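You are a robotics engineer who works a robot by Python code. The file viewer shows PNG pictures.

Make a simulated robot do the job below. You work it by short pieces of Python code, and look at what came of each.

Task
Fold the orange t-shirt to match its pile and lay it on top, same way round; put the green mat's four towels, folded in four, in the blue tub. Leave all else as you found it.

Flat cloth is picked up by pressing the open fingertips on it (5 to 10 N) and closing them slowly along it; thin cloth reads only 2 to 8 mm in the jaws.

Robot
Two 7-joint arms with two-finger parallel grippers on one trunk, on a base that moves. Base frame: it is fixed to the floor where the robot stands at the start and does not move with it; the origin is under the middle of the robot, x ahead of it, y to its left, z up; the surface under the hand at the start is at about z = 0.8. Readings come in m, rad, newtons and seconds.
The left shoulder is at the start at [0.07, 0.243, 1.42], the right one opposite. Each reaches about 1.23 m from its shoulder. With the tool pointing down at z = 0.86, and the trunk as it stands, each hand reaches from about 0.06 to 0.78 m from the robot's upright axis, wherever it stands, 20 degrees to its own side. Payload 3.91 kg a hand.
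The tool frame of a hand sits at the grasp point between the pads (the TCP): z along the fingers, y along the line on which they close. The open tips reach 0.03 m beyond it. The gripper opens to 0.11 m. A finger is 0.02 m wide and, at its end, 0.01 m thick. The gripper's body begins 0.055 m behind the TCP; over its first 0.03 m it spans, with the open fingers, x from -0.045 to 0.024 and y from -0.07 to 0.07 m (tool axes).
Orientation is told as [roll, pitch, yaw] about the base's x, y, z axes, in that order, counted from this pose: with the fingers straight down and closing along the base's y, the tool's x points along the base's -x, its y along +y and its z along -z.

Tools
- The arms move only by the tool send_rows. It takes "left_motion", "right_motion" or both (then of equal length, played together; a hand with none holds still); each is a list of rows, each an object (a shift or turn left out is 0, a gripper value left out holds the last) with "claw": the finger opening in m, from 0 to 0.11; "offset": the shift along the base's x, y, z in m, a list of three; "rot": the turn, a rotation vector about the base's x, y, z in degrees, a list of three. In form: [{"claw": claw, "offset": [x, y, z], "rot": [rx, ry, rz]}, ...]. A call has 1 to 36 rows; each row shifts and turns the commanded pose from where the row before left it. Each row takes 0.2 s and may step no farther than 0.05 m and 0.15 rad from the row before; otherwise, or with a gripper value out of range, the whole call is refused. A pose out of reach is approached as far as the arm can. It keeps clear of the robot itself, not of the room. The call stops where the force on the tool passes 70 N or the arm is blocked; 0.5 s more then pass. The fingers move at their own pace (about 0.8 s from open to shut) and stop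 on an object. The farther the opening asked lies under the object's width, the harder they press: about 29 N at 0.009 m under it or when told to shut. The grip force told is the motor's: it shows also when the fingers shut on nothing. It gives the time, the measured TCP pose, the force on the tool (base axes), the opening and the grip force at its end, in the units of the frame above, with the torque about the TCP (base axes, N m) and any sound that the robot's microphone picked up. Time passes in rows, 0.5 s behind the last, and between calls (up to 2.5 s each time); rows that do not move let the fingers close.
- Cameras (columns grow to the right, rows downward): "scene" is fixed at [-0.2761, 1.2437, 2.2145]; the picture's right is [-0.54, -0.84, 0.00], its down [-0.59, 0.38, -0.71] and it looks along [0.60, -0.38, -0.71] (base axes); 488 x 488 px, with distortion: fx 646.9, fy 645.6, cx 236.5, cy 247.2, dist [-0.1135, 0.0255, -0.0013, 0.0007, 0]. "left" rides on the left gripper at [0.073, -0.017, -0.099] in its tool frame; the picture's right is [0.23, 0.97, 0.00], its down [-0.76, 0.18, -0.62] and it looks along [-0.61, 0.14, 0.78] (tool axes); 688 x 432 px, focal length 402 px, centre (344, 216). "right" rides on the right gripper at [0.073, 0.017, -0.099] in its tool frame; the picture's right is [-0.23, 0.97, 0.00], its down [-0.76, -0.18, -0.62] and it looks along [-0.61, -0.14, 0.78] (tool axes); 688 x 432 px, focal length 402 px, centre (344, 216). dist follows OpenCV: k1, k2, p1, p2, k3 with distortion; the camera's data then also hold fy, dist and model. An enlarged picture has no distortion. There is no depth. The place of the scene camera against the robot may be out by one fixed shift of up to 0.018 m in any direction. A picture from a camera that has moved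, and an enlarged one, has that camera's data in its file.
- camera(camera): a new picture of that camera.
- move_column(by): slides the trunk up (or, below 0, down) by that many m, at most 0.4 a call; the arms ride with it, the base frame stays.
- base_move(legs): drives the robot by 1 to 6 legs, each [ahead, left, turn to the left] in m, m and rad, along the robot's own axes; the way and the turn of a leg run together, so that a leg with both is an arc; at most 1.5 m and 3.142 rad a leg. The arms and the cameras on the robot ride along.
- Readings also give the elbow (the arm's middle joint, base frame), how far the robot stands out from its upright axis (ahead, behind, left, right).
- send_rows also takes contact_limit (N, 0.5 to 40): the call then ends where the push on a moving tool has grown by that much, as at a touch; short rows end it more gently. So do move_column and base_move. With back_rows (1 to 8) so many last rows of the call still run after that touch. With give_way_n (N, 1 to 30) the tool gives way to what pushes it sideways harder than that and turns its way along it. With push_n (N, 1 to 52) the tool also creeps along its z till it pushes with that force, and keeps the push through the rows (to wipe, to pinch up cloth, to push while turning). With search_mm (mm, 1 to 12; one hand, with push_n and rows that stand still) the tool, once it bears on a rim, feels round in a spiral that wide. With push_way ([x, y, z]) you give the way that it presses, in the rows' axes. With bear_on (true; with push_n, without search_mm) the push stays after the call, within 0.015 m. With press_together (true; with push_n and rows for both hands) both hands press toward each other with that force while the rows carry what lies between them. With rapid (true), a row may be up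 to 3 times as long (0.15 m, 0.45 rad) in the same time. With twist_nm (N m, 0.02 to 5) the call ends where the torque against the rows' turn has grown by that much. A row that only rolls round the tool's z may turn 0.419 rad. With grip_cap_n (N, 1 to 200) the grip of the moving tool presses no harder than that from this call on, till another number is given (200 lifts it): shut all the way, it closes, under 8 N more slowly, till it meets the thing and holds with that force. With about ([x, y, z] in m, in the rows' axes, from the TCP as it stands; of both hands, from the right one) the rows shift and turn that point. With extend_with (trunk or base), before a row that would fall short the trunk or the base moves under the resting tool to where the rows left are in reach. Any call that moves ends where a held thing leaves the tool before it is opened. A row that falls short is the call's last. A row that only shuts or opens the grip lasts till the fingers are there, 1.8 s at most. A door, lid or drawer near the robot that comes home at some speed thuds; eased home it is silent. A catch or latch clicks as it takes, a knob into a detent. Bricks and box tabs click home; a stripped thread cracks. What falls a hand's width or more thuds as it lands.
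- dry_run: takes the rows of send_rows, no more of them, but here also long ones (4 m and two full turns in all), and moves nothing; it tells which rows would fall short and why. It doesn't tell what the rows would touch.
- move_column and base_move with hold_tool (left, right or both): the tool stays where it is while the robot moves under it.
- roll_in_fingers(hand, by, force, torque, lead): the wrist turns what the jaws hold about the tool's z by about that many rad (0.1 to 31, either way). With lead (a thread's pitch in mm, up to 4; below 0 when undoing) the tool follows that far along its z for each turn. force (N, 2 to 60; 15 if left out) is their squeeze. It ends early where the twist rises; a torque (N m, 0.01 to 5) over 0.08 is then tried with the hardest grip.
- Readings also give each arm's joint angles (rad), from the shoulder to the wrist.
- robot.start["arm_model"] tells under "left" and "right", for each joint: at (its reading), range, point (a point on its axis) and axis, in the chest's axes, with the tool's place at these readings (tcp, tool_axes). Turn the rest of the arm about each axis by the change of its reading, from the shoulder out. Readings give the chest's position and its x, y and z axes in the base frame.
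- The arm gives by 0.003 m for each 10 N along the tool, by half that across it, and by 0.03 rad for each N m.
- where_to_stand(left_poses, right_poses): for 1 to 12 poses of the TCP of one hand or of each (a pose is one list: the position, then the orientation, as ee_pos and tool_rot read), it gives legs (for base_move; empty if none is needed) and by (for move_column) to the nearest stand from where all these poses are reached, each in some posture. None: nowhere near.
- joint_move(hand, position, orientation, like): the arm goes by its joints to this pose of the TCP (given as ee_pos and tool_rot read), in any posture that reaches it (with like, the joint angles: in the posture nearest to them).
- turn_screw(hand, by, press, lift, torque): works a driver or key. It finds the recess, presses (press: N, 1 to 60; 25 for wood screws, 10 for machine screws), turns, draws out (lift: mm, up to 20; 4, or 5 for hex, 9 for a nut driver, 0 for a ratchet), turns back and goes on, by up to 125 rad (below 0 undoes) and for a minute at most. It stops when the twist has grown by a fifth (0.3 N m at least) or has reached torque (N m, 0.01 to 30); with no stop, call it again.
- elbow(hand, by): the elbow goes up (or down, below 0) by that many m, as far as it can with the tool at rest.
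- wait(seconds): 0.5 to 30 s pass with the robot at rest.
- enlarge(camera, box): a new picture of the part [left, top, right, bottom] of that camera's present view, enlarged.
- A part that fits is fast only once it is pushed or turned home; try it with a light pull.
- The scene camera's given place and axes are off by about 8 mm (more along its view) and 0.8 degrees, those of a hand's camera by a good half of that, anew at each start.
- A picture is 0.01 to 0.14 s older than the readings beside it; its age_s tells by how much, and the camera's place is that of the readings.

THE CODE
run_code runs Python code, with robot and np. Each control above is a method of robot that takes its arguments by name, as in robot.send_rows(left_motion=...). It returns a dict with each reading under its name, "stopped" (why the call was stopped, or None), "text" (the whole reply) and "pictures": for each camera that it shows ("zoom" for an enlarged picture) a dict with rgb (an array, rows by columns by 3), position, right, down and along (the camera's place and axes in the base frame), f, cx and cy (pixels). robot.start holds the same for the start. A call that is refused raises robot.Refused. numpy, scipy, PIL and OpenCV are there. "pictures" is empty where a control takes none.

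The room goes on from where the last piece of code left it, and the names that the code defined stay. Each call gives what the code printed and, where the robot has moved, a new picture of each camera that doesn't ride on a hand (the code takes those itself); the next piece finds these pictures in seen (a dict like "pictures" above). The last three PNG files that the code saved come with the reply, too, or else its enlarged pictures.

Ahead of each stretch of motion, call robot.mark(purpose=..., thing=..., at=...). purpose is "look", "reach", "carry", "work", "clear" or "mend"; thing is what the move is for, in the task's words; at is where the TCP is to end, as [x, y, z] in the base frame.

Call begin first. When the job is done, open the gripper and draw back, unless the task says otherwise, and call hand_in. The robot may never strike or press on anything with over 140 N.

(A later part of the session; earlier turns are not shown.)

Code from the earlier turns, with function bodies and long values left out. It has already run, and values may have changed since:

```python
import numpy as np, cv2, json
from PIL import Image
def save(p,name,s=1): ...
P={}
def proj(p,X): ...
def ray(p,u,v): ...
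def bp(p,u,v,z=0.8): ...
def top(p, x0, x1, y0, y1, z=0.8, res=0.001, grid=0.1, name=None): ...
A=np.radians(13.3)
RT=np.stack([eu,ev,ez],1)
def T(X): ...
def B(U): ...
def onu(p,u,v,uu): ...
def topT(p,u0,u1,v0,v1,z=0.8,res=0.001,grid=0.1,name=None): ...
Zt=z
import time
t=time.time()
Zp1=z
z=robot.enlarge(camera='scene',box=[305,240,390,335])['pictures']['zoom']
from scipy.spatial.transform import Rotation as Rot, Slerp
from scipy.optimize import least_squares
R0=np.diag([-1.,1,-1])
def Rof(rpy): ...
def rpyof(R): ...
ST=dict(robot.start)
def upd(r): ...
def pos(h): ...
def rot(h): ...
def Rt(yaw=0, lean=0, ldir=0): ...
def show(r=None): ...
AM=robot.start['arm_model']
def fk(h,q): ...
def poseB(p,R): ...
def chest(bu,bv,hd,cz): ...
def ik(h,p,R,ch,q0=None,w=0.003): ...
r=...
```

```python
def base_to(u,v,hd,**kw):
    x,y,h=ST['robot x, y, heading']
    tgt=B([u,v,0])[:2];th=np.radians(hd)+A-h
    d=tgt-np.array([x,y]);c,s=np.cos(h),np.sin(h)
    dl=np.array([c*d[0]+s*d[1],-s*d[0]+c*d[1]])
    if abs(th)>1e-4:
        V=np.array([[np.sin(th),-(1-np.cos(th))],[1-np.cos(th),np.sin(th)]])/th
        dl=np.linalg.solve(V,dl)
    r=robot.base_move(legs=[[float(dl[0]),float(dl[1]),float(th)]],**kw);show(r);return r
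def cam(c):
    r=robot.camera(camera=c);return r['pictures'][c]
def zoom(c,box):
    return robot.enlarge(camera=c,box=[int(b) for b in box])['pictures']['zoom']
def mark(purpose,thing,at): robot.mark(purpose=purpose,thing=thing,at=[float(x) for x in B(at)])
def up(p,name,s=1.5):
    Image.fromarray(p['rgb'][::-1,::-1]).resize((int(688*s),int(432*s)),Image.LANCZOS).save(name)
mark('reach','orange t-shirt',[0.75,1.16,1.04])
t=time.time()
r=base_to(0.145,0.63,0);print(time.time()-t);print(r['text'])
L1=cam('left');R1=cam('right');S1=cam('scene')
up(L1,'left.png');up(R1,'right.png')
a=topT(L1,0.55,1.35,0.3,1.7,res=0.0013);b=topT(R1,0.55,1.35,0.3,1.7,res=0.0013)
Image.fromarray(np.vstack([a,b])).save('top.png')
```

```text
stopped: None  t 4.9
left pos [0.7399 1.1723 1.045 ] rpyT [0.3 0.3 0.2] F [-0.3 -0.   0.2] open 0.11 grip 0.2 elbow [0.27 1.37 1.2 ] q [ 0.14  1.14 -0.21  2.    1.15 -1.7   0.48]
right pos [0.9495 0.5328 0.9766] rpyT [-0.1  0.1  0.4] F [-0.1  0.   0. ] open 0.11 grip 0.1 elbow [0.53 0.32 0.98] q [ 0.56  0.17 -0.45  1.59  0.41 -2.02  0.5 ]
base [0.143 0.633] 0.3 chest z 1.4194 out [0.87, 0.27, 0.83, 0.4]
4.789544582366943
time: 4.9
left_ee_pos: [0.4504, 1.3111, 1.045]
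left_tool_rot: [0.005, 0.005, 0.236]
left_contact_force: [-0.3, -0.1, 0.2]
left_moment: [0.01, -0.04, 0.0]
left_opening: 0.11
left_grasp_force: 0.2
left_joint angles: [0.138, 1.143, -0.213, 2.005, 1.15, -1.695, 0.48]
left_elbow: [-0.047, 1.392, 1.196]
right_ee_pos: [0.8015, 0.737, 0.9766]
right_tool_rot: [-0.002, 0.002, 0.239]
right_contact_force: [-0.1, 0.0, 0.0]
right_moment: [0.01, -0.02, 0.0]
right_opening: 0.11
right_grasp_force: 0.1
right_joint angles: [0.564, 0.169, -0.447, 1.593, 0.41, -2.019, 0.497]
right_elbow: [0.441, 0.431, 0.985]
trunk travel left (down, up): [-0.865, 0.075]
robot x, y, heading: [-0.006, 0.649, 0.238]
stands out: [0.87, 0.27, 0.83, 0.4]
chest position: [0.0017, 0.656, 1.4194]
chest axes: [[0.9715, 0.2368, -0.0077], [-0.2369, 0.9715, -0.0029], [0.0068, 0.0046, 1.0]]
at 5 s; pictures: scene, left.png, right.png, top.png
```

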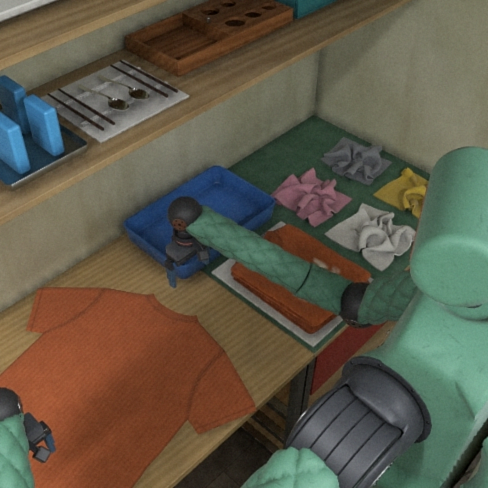

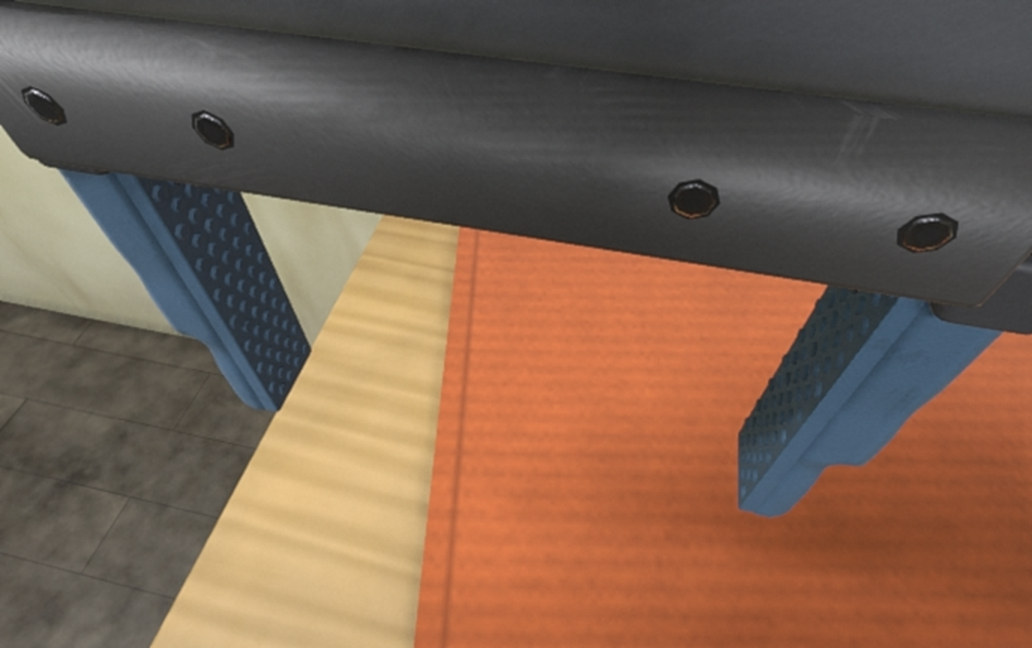

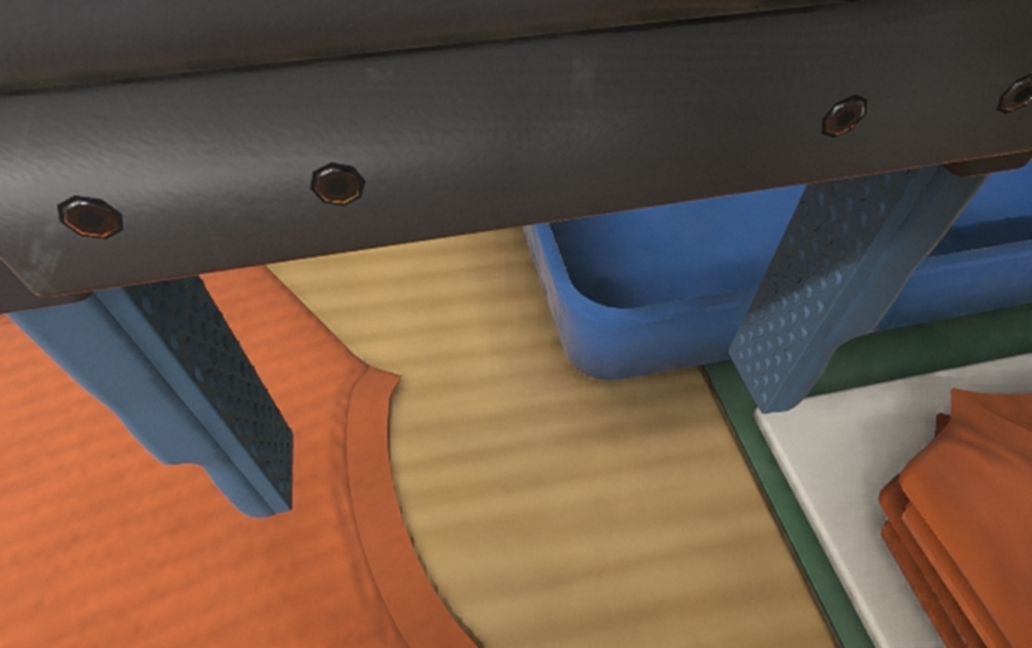

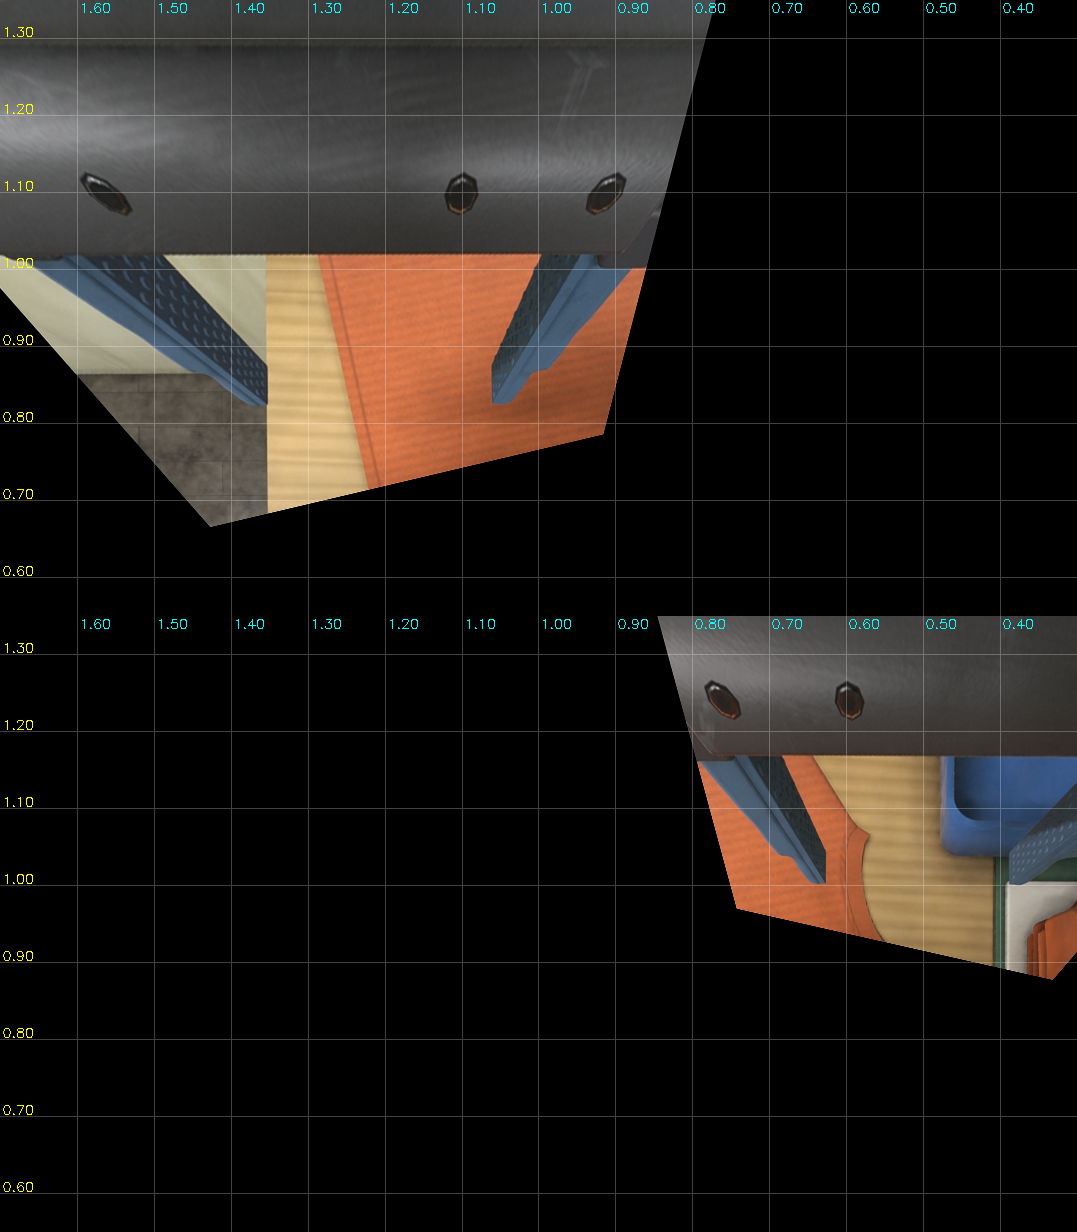

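```python
def toolpts(h,st=None,op=None):
    st=st or ST
    p=np.array(st[h+'_ee_pos']);R=Rof(st[h+'_tool_rot']);o=(op or st[h+'_opening'])/2
    L=np.array([[sx*0.01,sy*(o+d),0.03] for sy in(-1,1) for d in(0,0.01) for sx in(-1,1)])
    return p+L@R.T
def overlay(p,X,name=None,s=2):
    im=cv2.resize(p['rgb'],None,fx=s,fy=s,interpolation=cv2.INTER_CUBIC)
    for i,q in enumerate(proj(p,X)):
        c=(int(round((q[0]+.5)*s)),int(round((q[1]+.5)*s)));cv2.circle(im,c,2,(255,255,0),-1);cv2.putText(im,str(i),c,0,0.4,(255,0,255),1)
    if name:Image.fromarray(im).save(name)
    return im
ST1=dict(ST)
Za=zoom('scene',[150,230,232,312]);Zb=zoom('scene',[0,395,82,477]);Zc=zoom('scene',[205,195,385,375])
Image.fromarray(np.hstack([overlay(Za,toolpts('right'),s=1.5),overlay(Zb,toolpts('left'),s=1.5)])).save('z1.png')
Image.fromarray(np.vstack([overlay(L1,toolpts('left'),s=2)[:600],overlay(R1,toolpts('right'),s=2)[:600]])).save('z2.png')
save(Zc,'z3.png',2.5)
```

```text
at 5 s; pictures: z1.png, z2.png, z3.png
```

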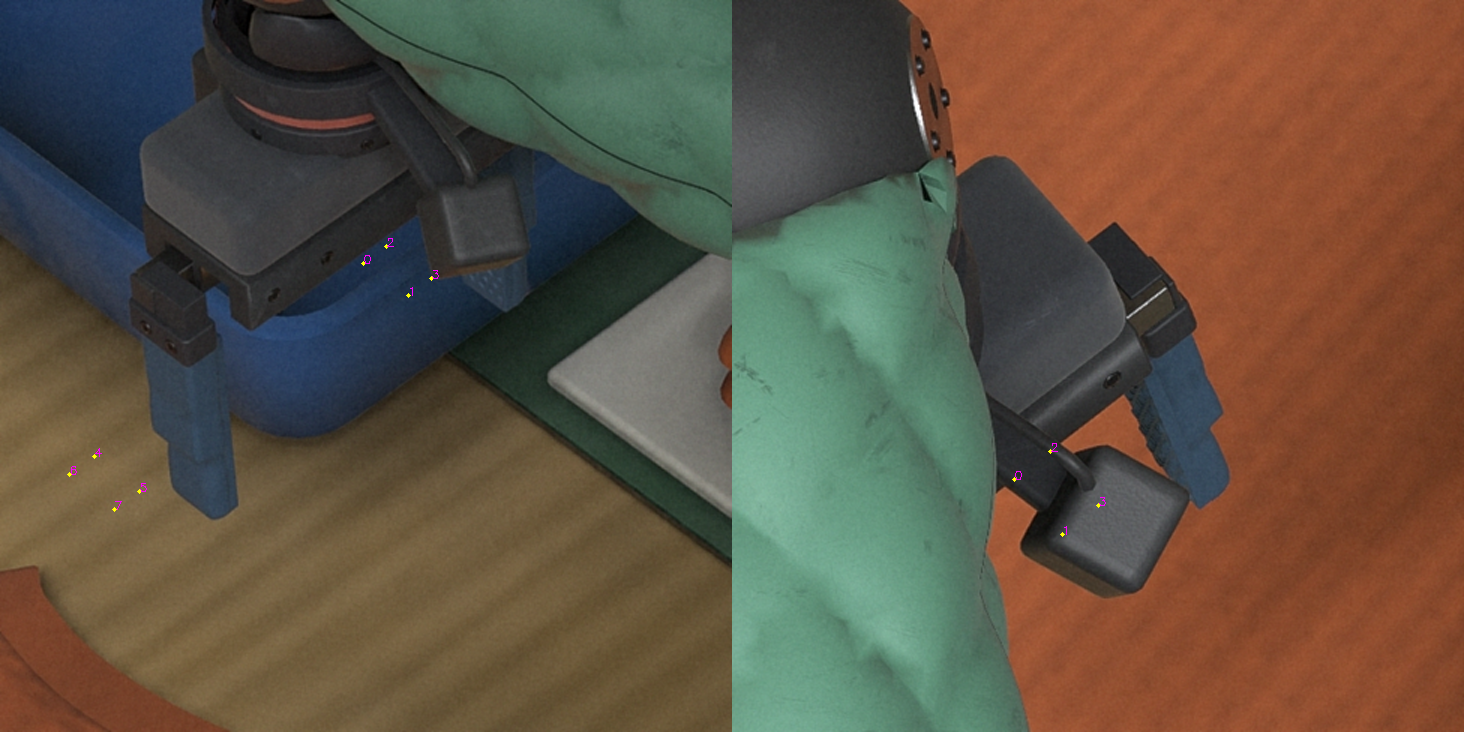

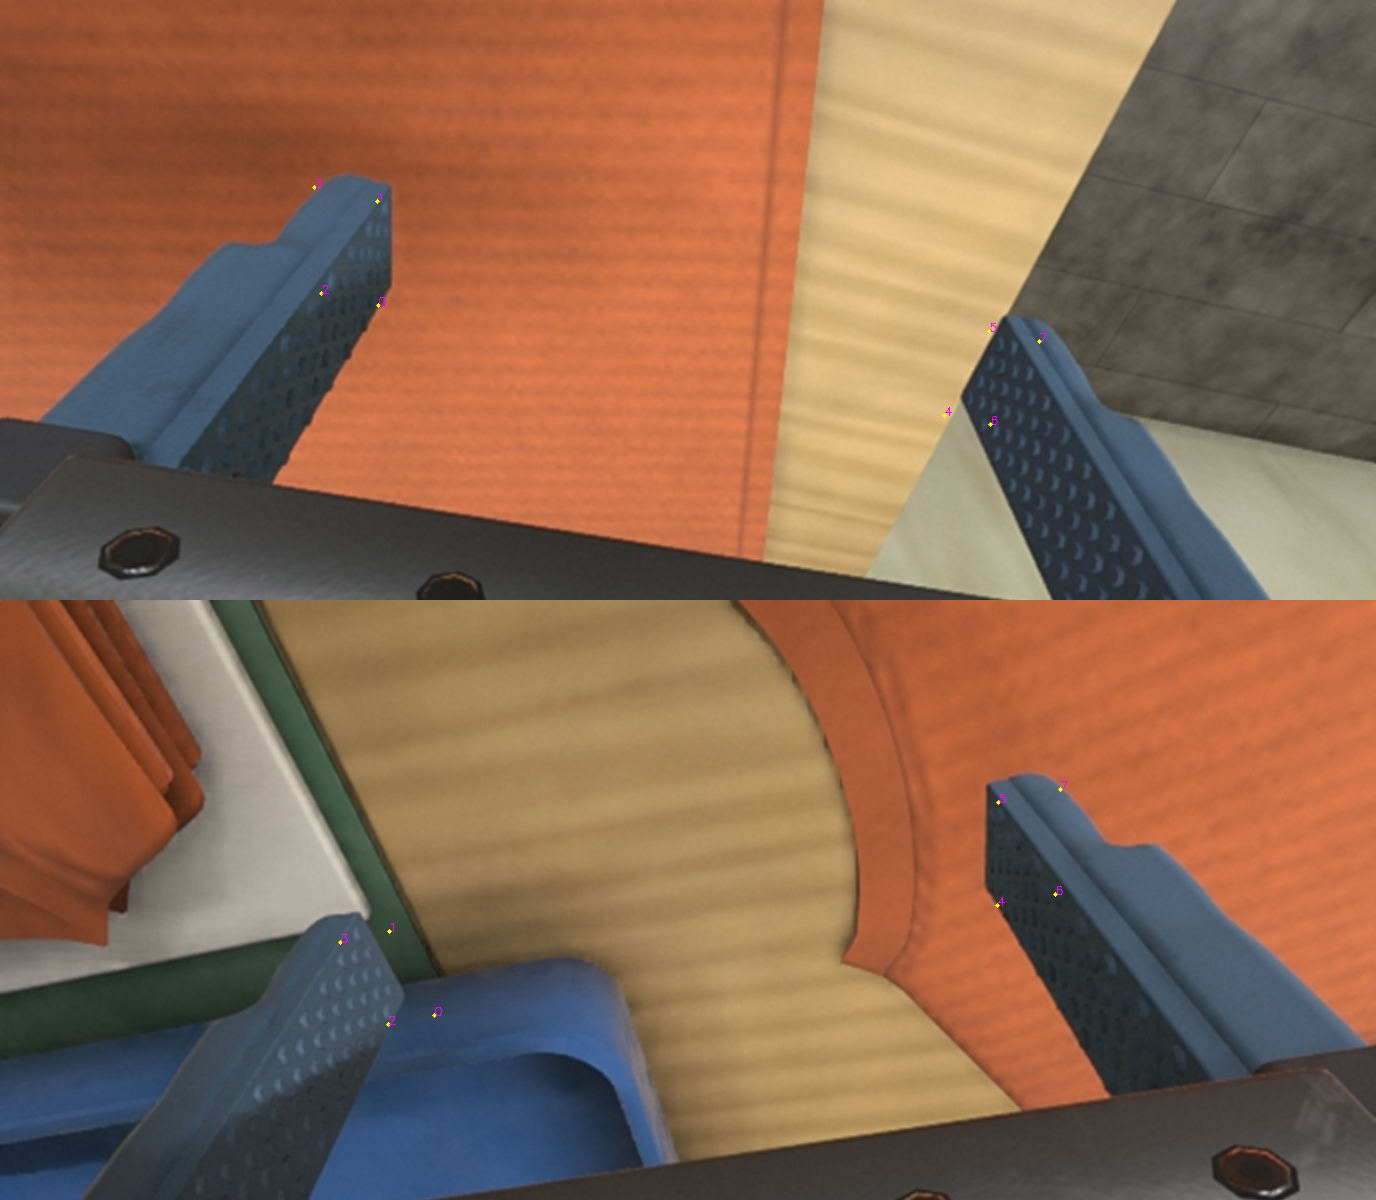

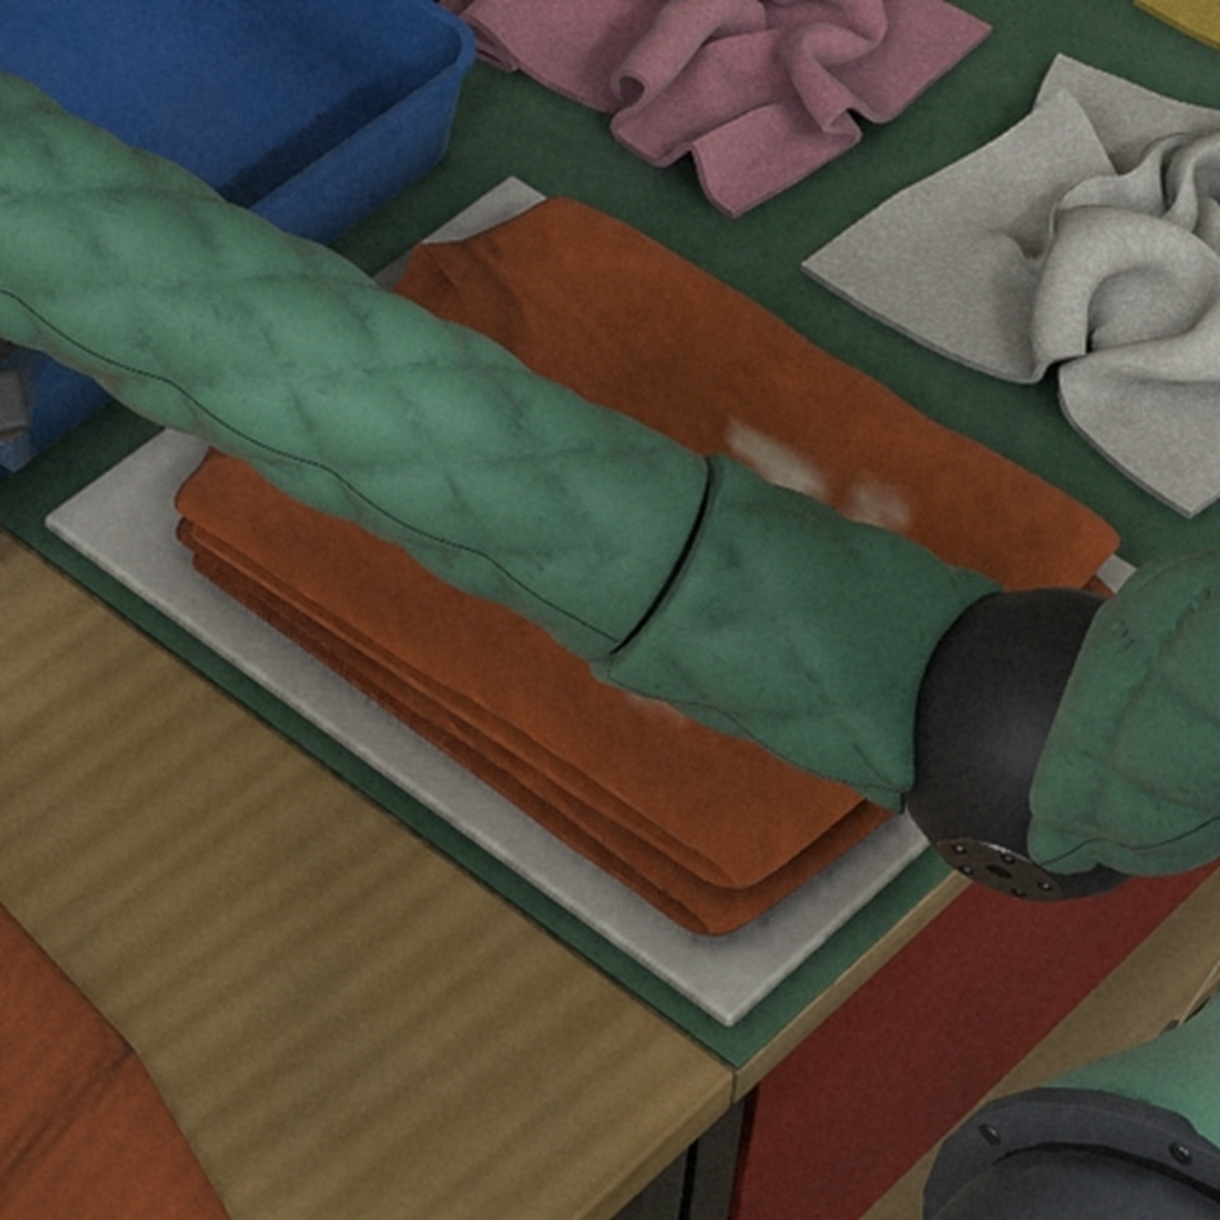

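```python
def px(c,s): return np.array(c,float)/s-0.5
CAL={'scene':np.zeros(6),'left':np.zeros(6),'right':np.zeros(6)}
def cor(p,c,cal=None):
    k=(cal or CAL)[c];M=np.stack([p['right'],p['down'],p['along']],1)
    q=dict(p);q['position']=np.array(p['position'])+M@k[:3]
    M2=M@Rot.from_rotvec(k[3:]).as_matrix();q['right'],q['down'],q['along']=M2.T;q['cal']=True
    return q
ST0=robot.start
known=[]
tl,tr=toolpts('left',ST1),toolpts('right',ST1);tl0,tr0=toolpts('left',ST0),toolpts('right',ST0)
for i,c in {1:(391,186),0:(391,287),5:(1004,315),4:(961,397)}.items(): known.append((L1,'left',tl[i],px(c,2),0.0005))
for i,c in {1:(359,313),0:(404,393),5:(987,184),4:(986,287)}.items(): known.append((R1,'right',tr[i],px(c,2),0.0005))
for i,c in {6:(171,486),7:(216,520),5:(238,507),0:(463,278),1:(506,311),3:(528,297)}.items(): known.append((Za,'scene',tr[i],px(c,1.5),0.0015))
for i,c in {3:(497,486),1:(466,509)}.items(): known.append((Zb,'scene',tl[i],px(c,1.5),0.0015))
for i,c in {7:(586,542),6:(546,508),5:(610,530)}.items(): known.append((Zp1,'scene',tl0[i],px(c,2),0.0015))
for i,c in {7:(471,300),6:(458,291),5:(478,296),1:(561,260),0:(549,252),3:(569,255)}.items(): known.append((Zt,'scene',tr0[i],px(c,1.5),0.002))
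shared=[((Za,px((37,567),1.5)),(R1,'right',px((843,362),2)),0.003),
((Za,px((548,374),1.5)),(R1,'right',px((370,312),2)),0.010),
((Zt,px((372,350),1.5)),(P['right'],'right',px((677,236),1.5)),0.008),
((Zt,px((361,318),1.5)),(P['right'],'right',px((638,313),1.5)),0.008),
((Zt,px((433,243),1.5)),(P['right'],'right',px((409,418),1.5)),0.008),
((Zt,px((334,378),1.5)),(P['right'],'right',px((831,176),1.5)),0.008),
((Zc,px((135,1048),2.5)),(P['left'],'left',px((843,148),1.5)),0.003)]
def perp(p,uv,X):
    d=ray(p,*uv);e=X-p['position'];return e-d*(e@d)
def res(x):
    cal={'scene':x[:6],'left':x[6:12],'right':x[12:18]};zt=x[18];r=[]
    for p,c,X,uv,s in known: r+=list(perp(cor(p,c,cal),uv,X)/s)
    for i,((p,uv),(p2,c,uv2),dz) in enumerate(shared):
        X=x[19+3*i:22+3*i]
        r+=list(perp(cor(p,'scene',cal),uv,X)/0.0015)+list(perp(cor(p2,c,cal),uv2,X)/0.001)+[(X[2]-zt-dz)/0.002]
    r+=list(x[:3]/0.015)+list(x[3:6]/0.012)+list(x[6:9]/0.004)+list(x[9:12]/0.007)+list(x[12:15]/0.004)+list(x[15:18]/0.007)+[(zt-0.8)/0.01]
    return np.array(r)
x0=np.r_[np.zeros(18),0.8,np.concatenate([bp(s[1][0],*s[1][2]) for s in shared])]
s=least_squares(res,x0);x=s.x;print(s.cost,np.abs(s.fun).max());print(x[:19].round(4))
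CAL={'scene':x[:6],'left':x[6:12],'right':x[12:18]};ZT=x[18]
Sc=cor(P['scene'],'scene')
topT(Sc,0.5,1.4,-0.55,1.3,z=ZT,res=0.0013,name='top.png')
def M(p,c,uv,s,z): return T(bp(cor(p,c) if not p.get('cal') else p,*px(uv,s),z)).round(4)
for nm,uv in dict(fr=(1193,500),br=(785,290),fl=(430,1220),f2=(770,900),bl=(0,785),b2=(320,590),farTop=(95,722),farLow=(66,827),farPit=(106,833),farSh=(262,720),farNeck=(385,735),nearNeck=(492,789),nearSh=(560,873),nearTop=(639,1025),nearLow=(497,1084),nearPit=(469,1051),nearSide=(330,1219),farSide=(0,938)).items():
    print(nm,M(Sc,'scene',uv,2.5,ZT+0.002))
for uv in[(823,0),(765,560),(1176,0),(868,577)]: print('hem/edge',M(L1,'left',uv,2,ZT+0.002))
# pile height by triangulation
def tri(obs):
    Am=np.zeros((3,3));b=np.zeros(3)
    for p,uv in obs:
        d=ray(p,*uv);Q=np.eye(3)-np.outer(d,d);Am+=Q;b+=Q@p['position']
    return T(np.linalg.solve(Am,b)).round(4)
print('neckL',tri([(cor(Zp1,'scene'),px((231,269),2)),(cor(R1,'right'),px((107,345),2))]))
print('shL',tri([(cor(Zp1,'scene'),px((186,400),2)),(cor(R1,'right'),px((175,225),2))]))
print('B',tri([(cor(Zp1,'scene'),px((658,520),2)),(cor(P['left'],'left'),px((385,222),1.5))]))
for zz in(0.84,0.85):
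  print(zz,[M(Zc,'scene',uv,2.5,zz)[:2] for uv in[(178,500),(565,197),(1118,540),(737,885),(420,245)]])
print('board',[M(Zc,'scene',uv,2.5,ZT+0.011)[:2] for uv in[(46,519),(512,177),(729,1018)]])
```

```text
22.42282757056517 1.6197840808639026
[-2.230e-02 -7.800e-03 -2.280e-02 -6.000e-04 -4.100e-03 -7.900e-03
 -2.000e-03  3.000e-03  6.000e-04  8.000e-04 -4.200e-03  1.700e-03
  3.100e-03  1.600e-03  4.100e-03 -8.200e-03  6.300e-03 -1.000e-02
  7.983e-01]
fr [ 0.6051 -0.4852  0.8003]
br [ 1.3363 -0.4823  0.8003]
fl [0.5859 0.9363 0.8003]
f2 [0.5965 0.4373 0.8003]
bl [1.3301 0.9414 0.8003]
b2 [1.3196 0.473  0.8003]
farTop [1.3338 0.8071 0.8003]
farLow [1.2225 0.9198 0.8003]
farPit [1.1829 0.8919 0.8003]
farSh [1.1936 0.6627 0.8003]
farNeck [1.0713 0.5745 0.8003]
nearNeck [0.9221 0.5417 0.8003]
nearSh [0.7832 0.5703 0.8003]
nearTop [0.5915 0.6481 0.8003]
nearLow [0.6451 0.7948 0.8003]
nearPit [0.6918 0.7892 0.8003]
nearSide [0.6523 1.0017 0.8003]
farSide [1.1446 1.0543 0.8003]
hem/edge [0.7175 1.2185 0.8003]
hem/edge [1.022  1.2854 0.8003]
hem/edge [0.6868 1.3505 0.8003]
hem/edge [1.0226 1.3537 0.8003]
neckL [0.9921 0.3094 0.8248]
shL [0.9513 0.3723 0.8379]
B [0.7983 0.3082 0.8467]
0.84 [array([0.9523, 0.3706]), array([0.9604, 0.1022]), array([0.6423, 0.0986]), array([0.6393, 0.3633]), array([0.9869, 0.1749])]
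0.85 [array([0.9457, 0.3772]), array([0.9537, 0.1108]), array([0.6379, 0.1072]), array([0.635 , 0.3699]), array([0.9801, 0.1829])]
board [array([1.0067, 0.4001]), array([1.0088, 0.0832]), array([0.6118, 0.3975])]
at 5 s; pictures: top.png
```

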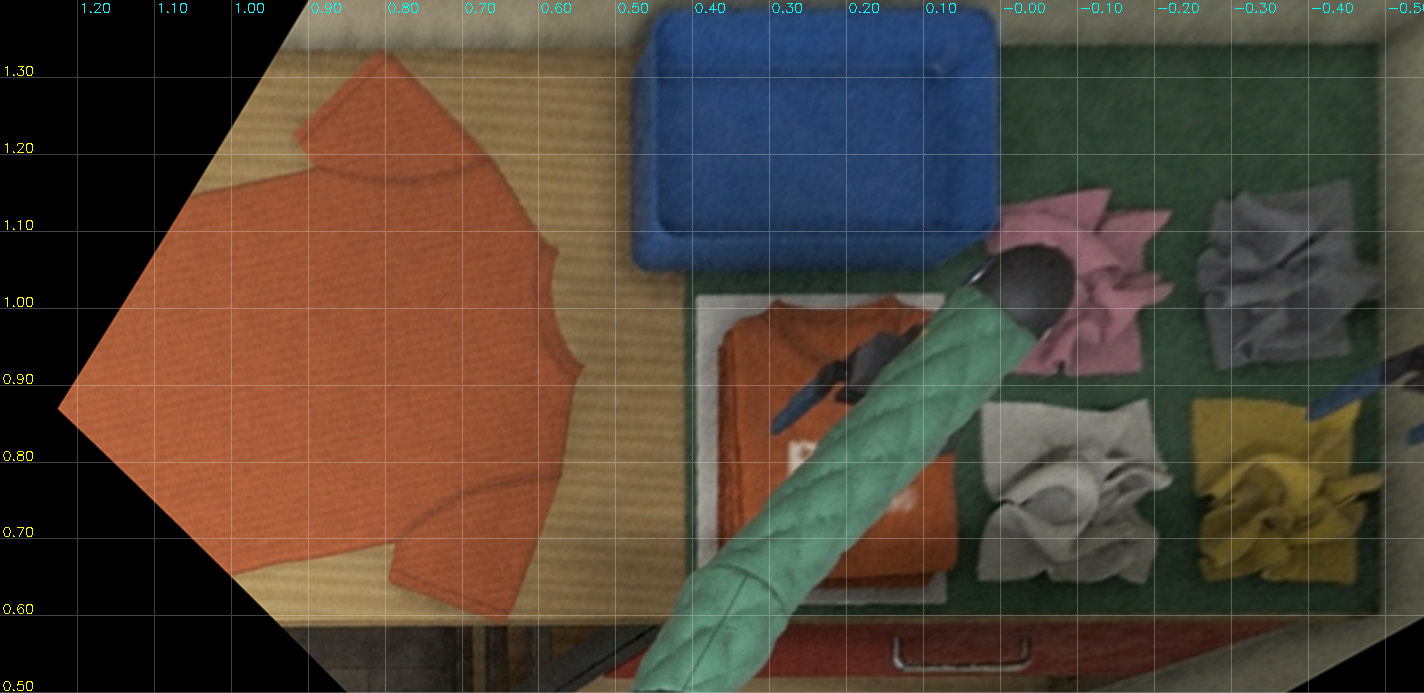

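```python
show()
SA=12.0
O=np.array([0.9967,0.5581]);ew=np.array([np.cos(np.radians(SA)),np.sin(np.radians(SA))]);es=np.array([-ew[1],ew[0]])
def W(w,s,z): return np.r_[O+w*ew+s*es,z]
def WS(p): return np.array([(p[:2]-O)@ew,(p[:2]-O)@es])
def tcp(tip,R): return np.asarray(tip,float)-0.03*R[:,2]
def tip(h): return pos(h)+0.03*rot(h)[:,2]
ch=chest(0.25,0.98,0,1.42)
qs=np.array([0.1,1.2,-0.2,2.0,1.15,-1.6,0.])
def chk(h,tp,R,ch=ch,q0=None):
    q,e,pts=ik(h,tcp(tp,R),R,ch,qs if q0 is None else q0);print(h,np.round(tp,3),'err',round(e,4),q.round(2),'elb',pts[3].round(2));return q
for lean in(0,25,40):
    chk('left',W(-0.07,0.68,0.81),Rt(SA-90,lean,SA));chk('right',W(0.03,0.2,0.81),Rt(SA+90,lean,SA))
chk('left',W(-0.21,0.68,0.8),Rt(SA-90));chk('right',W(-0.32,0.2,0.8),Rt(SA+90))
chk('left',W(0.21,0.68,0.8),Rt(SA-90));chk('right',W(0.29,0.22,0.8),Rt(SA+90))
chk('left',W(0.07,0.68,0.81),Rt(SA-90,40,SA+180));chk('right',W(-0.01,0.22,0.81),Rt(SA+90,40,SA+180))
for zz in(0.2,0.3,0.4,0.6):print(zz,T(bp(Sc,425,480,zz)).round(3),T(bp(Sc,450,440,zz)).round(3),T(bp(Sc,485,425,zz)).round(3))
```

```text
left pos [0.7399 1.1723 1.045 ] rpyT [0.3 0.3 0.2] F [-0.3 -0.   0.2] open 0.11 grip 0.2 elbow [0.27 1.37 1.2 ] q [ 0.14  1.14 -0.21  2.    1.15 -1.7   0.48]
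right pos [0.9495 0.5328 0.9766] rpyT [-0.1  0.1  0.4] F [-0.1  0.   0. ] open 0.11 grip 0.1 elbow [0.53 0.32 0.98] q [ 0.56  0.17 -0.45  1.59  0.41 -2.02  0.5 ]
base [0.143 0.633] 0.3 chest z 1.4194 out [0.87, 0.27, 0.83, 0.4]
left [0.787 1.209 0.81 ] err 0.0 [ 0.26  0.77 -0.79  2.04  0.72 -1.62 -0.48] elb [0.45 1.58 1.03]
right [0.984 0.76  0.81 ] err 0.0001 [ 0.58  0.6  -0.87  1.62  0.81 -1.59 -1.06] elb [0.59 0.45 1.05]
left [0.787 1.209 0.81 ] err 0.0 [ 0.34  0.69 -0.74  1.83  1.09 -1.85 -0.57] elb [0.49 1.54 1.02]
right [0.984 0.76  0.81 ] err 0.0001 [ 0.69  0.47 -0.9   1.34  0.98 -1.93 -1.14] elb [0.65 0.51 1.05]
left [0.787 1.209 0.81 ] err 0.0001 [ 0.39  0.65 -0.76  1.68  1.3  -1.98 -0.59] elb [0.52 1.52 1.02]
right [0.984 0.76  0.81 ] err 0.0002 [ 0.88  0.45 -1.21  1.13  1.29 -1.98 -1.12] elb [0.72 0.53 1.11]
left [0.65 1.18 0.8 ] err 0.0 [ 0.07  0.82 -0.84  2.24  0.57 -1.61 -0.34] elb [0.37 1.6  1.03]
right [0.642 0.687 0.8  ] err 0.0 [ 0.01  1.01 -0.79  2.25  0.66 -1.45 -0.8 ] elb [0.35 0.29 1.11]
left [1.061 1.267 0.8  ] err 0.0001 [ 0.62  0.57 -0.79  1.4   0.81 -1.55 -0.84] elb [0.61 1.49 1.05]
right [1.235 0.834 0.8  ] err 0.0002 [ 0.95  0.16 -0.88  0.69  0.76 -1.41 -1.4 ] elb [0.77 0.68 1.13]
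left [0.924 1.238 0.81 ] err 0.0001 [ 0.23  0.75 -0.82  1.96  0.03 -1.23 -0.38] elb [0.44 1.57 1.02]
right [0.941 0.771 0.81 ] err 0.0001 [ 0.27  0.75 -0.84  1.93  0.22 -0.99 -0.78] elb [0.46 0.39 1.03]
0.2 [0.233 0.18  0.2  ] [ 0.252 -0.006  0.2  ] [ 0.191 -0.145  0.2  ]
0.3 [0.223 0.235 0.3  ] [0.241 0.058 0.3  ] [ 0.183 -0.074  0.3  ]
0.4 [0.213 0.29  0.4  ] [0.23  0.122 0.4  ] [ 0.175 -0.003  0.4  ]
0.6 [0.192 0.4   0.6  ] [0.208 0.25  0.6  ] [0.159 0.138 0.6  ]
at 5 s; pictures: none, as the robot has not moved
```

```python
from scipy.interpolate import PchipInterpolator, CubicSpline
def sm(t): t=np.clip(t,0,1);return t*t*(3-2*t)
def ease(t,a=0.25):
    t=np.clip(t,0,1);v=1/(1-a)
    return v*t*t/(2*a) if t<a else (1-v*(1-t)**2/(2*a) if t>1-a else v*(t-a/2))
def keys(h,ks,ts=None,spl=PchipInterpolator):
    # ks: list of (fingertip position, R or None, claw or None); starts from the present pose
    ps=[tip(h)];Rs=[rot(h)];cs=[CL[h]]
    for k in ks:
        ps.append(np.array(k[0],float));Rs.append(Rs[-1] if k[1] is None else k[1]);cs.append(cs[-1] if len(k)<3 or k[2] is None else k[2])
    if ts is None:
        d=[max(np.linalg.norm(ps[i+1]-ps[i])/0.05,Rot.from_matrix(Rs[i+1]@Rs[i].T).magnitude()/0.15,0.2) for i in range(len(ps)-1)]
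        ts=np.cumsum(d)/np.sum(d)
    ts=np.r_[0,ts];f=spl(ts,np.array(ps));sl=Slerp(ts,Rot.from_matrix(Rs))
    def fn(t):
        t=float(np.clip(t,0,ts[-1]));return f(t),sl(t).as_matrix(),float(np.interp(t,ts,cs))
    return fn
CL={'left':0.11,'right':0.11}
def mkrows(h,fn,n,ez=True):
    p0=pos(h);Rp=rot(h);rows=[];c0=CL[h];mx=0
    for i in range(1,n+1):
        tp,R,c=fn(ease(i/n) if ez else i/n);p=tcp(tp,R)
        rv=Rot.from_matrix(R@Rp.T).as_rotvec()
        row=dict(offset=[float(a) for a in B(p-p0)],rot=[float(a) for a in np.degrees(B(rv))])
        if c is not None and (abs(c-c0)>=0.0035 or (i==n and abs(c-c0)>1e-6)): row['claw']=float(np.clip(c,0,0.11));c0=c
        mx=max(mx,np.linalg.norm(p-p0)/0.049,np.linalg.norm(rv)/0.147);rows.append(row);p0=p;Rp=R
    return rows,mx,c0
def play(left=None,right=None,n=None,ez=True,dry=False,hold=0,quiet=False,**kw):
    fs={h:f for h,f in(('left',left),('right',right)) if f is not None}
    n=n or 2
    while True:
        out={h:mkrows(h,f,n,ez) for h,f in fs.items()}
        if max(o[1] for o in out.values())<=1:break
        n+=1
    rows={h+'_motion':o[0]+[dict(offset=[0,0,0])]*hold for h,o in out.items()}
    N=n+hold
    if dry:
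        if N<=36: print(N,robot.dry_run(**rows)['text'])
        else: print(N,'rows: too long for dry run')
        return
    for i in range(0,N,36):
        r=robot.send_rows(**{k:v[i:i+36] for k,v in rows.items()},**kw);upd(r)
        if r['stopped']:break
    for h,o in out.items():CL[h]=o[2]
    if not quiet:print(N,'rows');show(r)
    return r
def C(c): return cor(cam(c),c)
def Z(c,box): return cor(zoom(c,box),c)
BU,BV=0.25,0.98
gL=W(-0.210,0.678,0.8);gR=W(-0.326,0.20,0.8)
db=np.array([0.143-BU,0.633-BV,0])
fl=keys('left',[(gL+db+[0,0.04,0.13],Rt(SA-90),0.04)]);fr=keys('right',[(gR+db+[0,-0.04,0.13],Rt(SA+90),0.04)])
mark('reach','orange t-shirt',gL+[0,0.04,0.16])
play(fl,fr,dry=True)
play(fl,fr)
```

```text
17 every row is in reach
17 rows
stopped: None  t 9.4
left pos [0.5416 0.8696 0.9609] rpyT [  0.    0.1 -77.8] F [ 0.1  0.2 -0.1] open 0.041 grip 0.1 elbow [0.29 1.3  1.09] q [ 0.17  0.95 -0.76  2.46  0.78 -1.74 -0.26]
right pos [0.5281 0.2993 0.9616] rpyT [-1.000e-01 -1.000e-01  1.019e+02] F [-0.  -0.2  0. ] open 0.041 grip 0.1 elbow [ 0.29 -0.13  1.27] q [ 0.31  1.32 -0.97  2.46  0.9  -1.38 -0.66]
base [0.143 0.633] 0.3 chest z 1.4193 out [0.46, 0.27, 0.76, 0.85]
at 9 s; pictures: scene
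```

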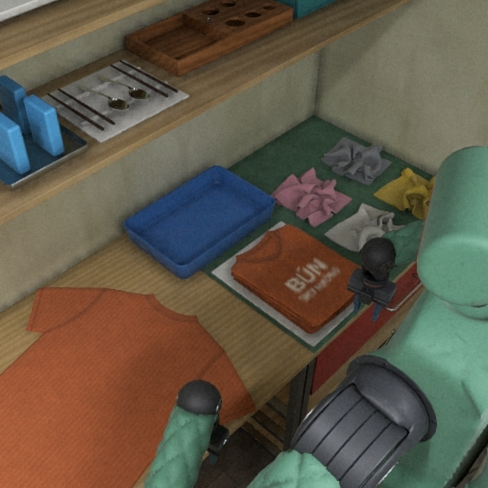

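```python
Zpile=Z('scene',[205,205,365,365]);Ztub=Z('scene',[115,150,285,300])
topT(Zpile,0.55,1.08,0.03,0.45,z=0.838,res=0.0006,grid=0.05,name='pile.png')
mark('reach','orange t-shirt',gL+[0,0.04,0.16])
base_to(BU,BV,0)
L=C('left');R=C('right')
up(L,'left.png')
a=topT(L,0.45,0.95,0.55,1.35,z=ZT,res=0.001,grid=0.05);b=topT(R,0.45,0.95,0.55,1.35,z=ZT,res=0.001,grid=0.05)
Image.fromarray(np.vstack([a,b])).save('top.png')
```

```text
stopped: None  t 12.3
left pos [0.6488 1.2155 0.9606] rpyT [  0.   0. -78.] F [-0.2  0.3 -0.1] open 0.041 grip 0.0 elbow [0.4  1.65 1.09] q [ 0.16  0.95 -0.76  2.46  0.78 -1.74 -0.26]
right pos [0.6332 0.645  0.9616] rpyT [-1.000e-01  0.000e+00  1.017e+02] F [-0.3  0.1  0.1] open 0.041 grip 0.1 elbow [0.39 0.22 1.27] q [ 0.31  1.32 -0.97  2.46  0.9  -1.38 -0.66]
base [0.247 0.98 ] 0.0 chest z 1.4193 out [0.46, 0.27, 0.76, 0.85]
at 12 s; pictures: scene, pile.png, left.png, top.png
```

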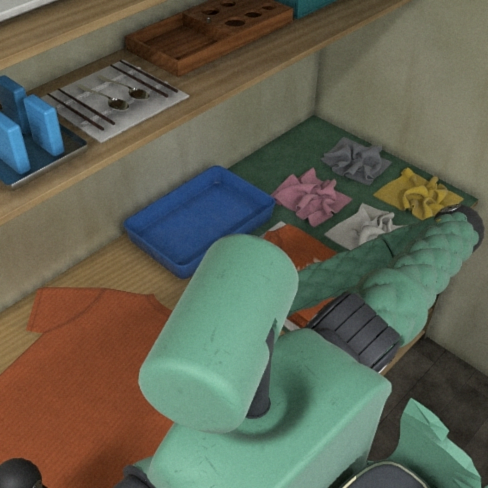

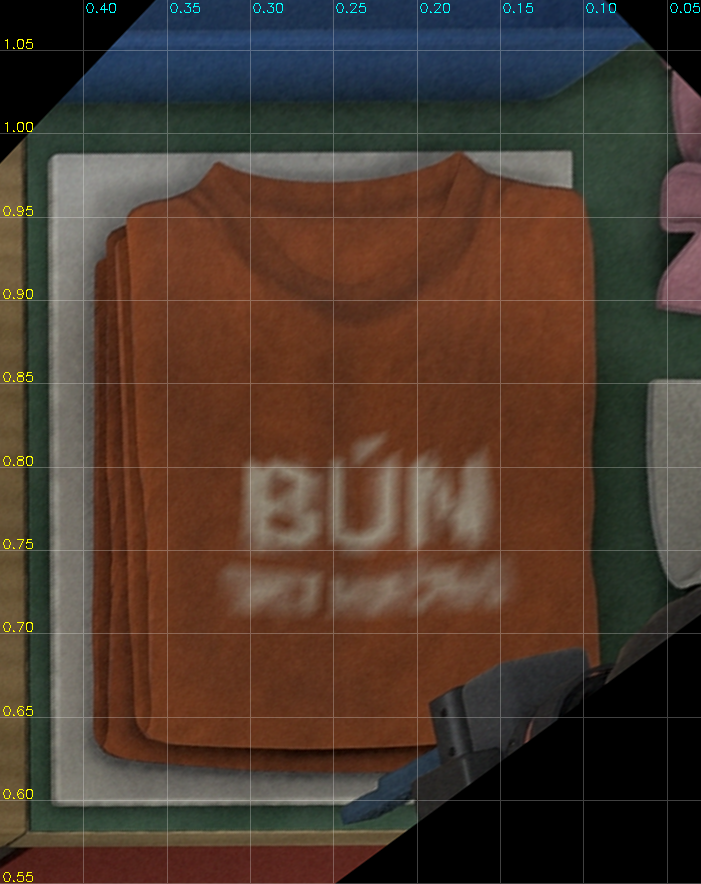

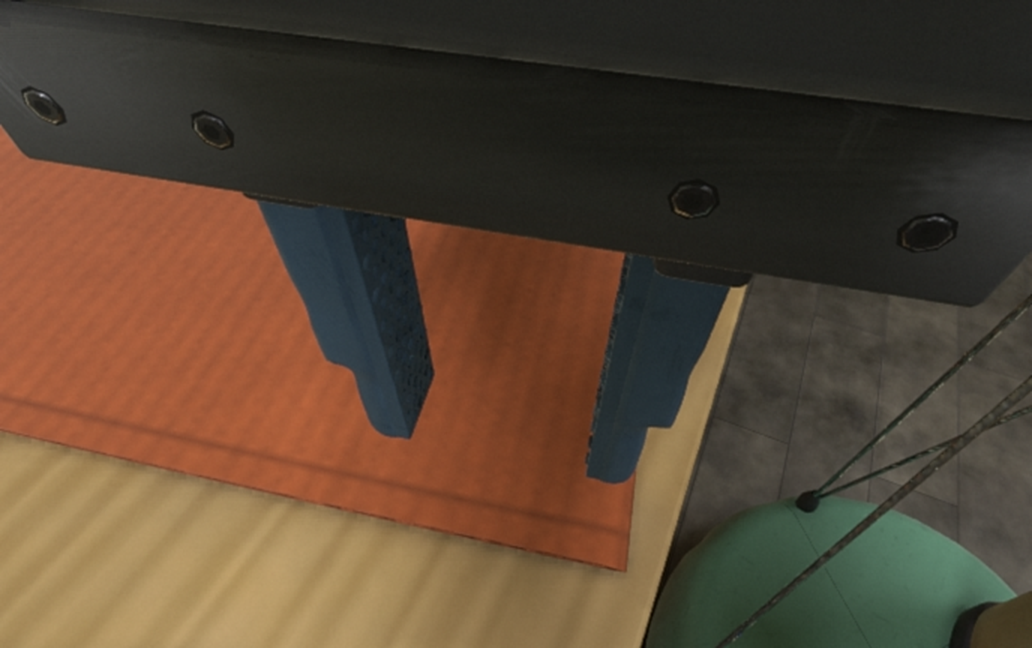

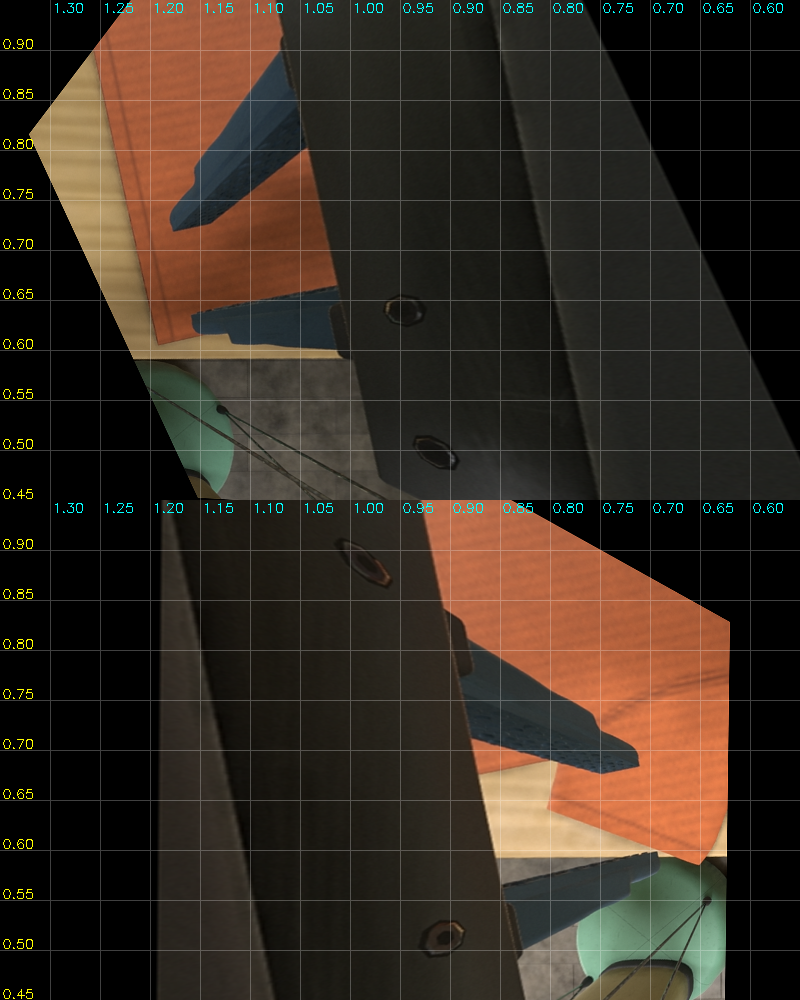

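```python
gL=W(-0.218,0.680,0.806);gR=W(-0.326,0.205,0.806)
mark('reach','orange t-shirt',gL+[0,0,0.025])
play(keys('left',[(gL+[0,0,0.04],Rt(SA-90)),(gL,None)],ts=[0.6,1]),keys('right',[(gR+[0,0,0.04],Rt(SA+90)),(gR,None)],ts=[0.6,1]),n=6)
still=[dict(offset=[0,0,0])]
r=robot.send_rows(left_motion=still*5,right_motion=still*5,push_n=7);show(r);print(r['text'][:600])
up(C('left'),'left.png');up(C('right'),'right.png')
```

```text
6 rows
stopped: None  t 14.5
left pos [0.6427 1.1782 0.8366] rpyT [ -0.    0.1 -78.1] F [-0.1  0.   0.1] open 0.041 grip 0.0 elbow [0.38 1.61 1.04] q [ 0.11  0.84 -0.89  2.27  0.58 -1.6  -0.29]
right pos [0.6346 0.6905 0.836 ] rpyT [ 1.000e-01 -1.000e-01  1.022e+02] F [-0.2 -0.1  0.2] open 0.041 grip 0.1 elbow [0.4  0.27 1.16] q [ 0.24  1.11 -1.07  2.28  0.69 -1.35 -0.66]
base [0.247 0.979] 0.0 chest z 1.4194 out [0.46, 0.27, 0.72, 0.8]
stopped: None  t 16.3
left pos [0.6427 1.1777 0.832 ] rpyT [  0.1  -0.2 -78.1] F [-0.2  0.6  6.6] open 0.0381 grip 0.3 elbow [0.38 1.61 1.04] q [ 0.1   0.84 -0.9   2.26  0.57 -1.59 -0.3 ]
right pos [0.6348 0.6904 0.8322] rpyT [  0.2  -0.2 102.2] F [-0.5 -0.4  7.4] open 0.0399 grip 0.1 elbow [0.4  0.27 1.16] q [ 0.24  1.11 -1.08  2.27  0.69 -1.35 -0.66]
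base [0.247 0.979] 0.0 chest z 1.4194 out [0.46, 0.27, 0.72, 0.8]
time: 16.3
left_ee_pos: [0.3545, 1.294, 0.832]
left_tool_rot: [0.002, -0.003, -1.131]
left_contact_force: [-0.3, 0.5, 6.6]
left_mean force: [-0.18, 0.28, 4.47]
left_moment: [0.05, -0.1, 0.01]
left_opening: 0.0381
left_grasp_force: 0.3
left_joint angles: [0.105, 0.841, -0.897, 2.26, 0.572, -1.59, -0.297]
left_elbow: [-0.001, 1.651, 1.042]
right_ee_pos: [0.459, 0.8179, 0.8322]
right_tool_rot: [0.003, -0.003, 2.016]
right_contact_force: [-0.4, -0.5, 7.4]
right_mean force: [-0.06, -0.16, 5.21]
right_moment: [-0.05, 0.09, 0.01]
right_opening: 0.0399
right_grasp_force: 0.1
right_joint angles: [0.239
at 16 s; pictures: scene, left.png, right.png
```

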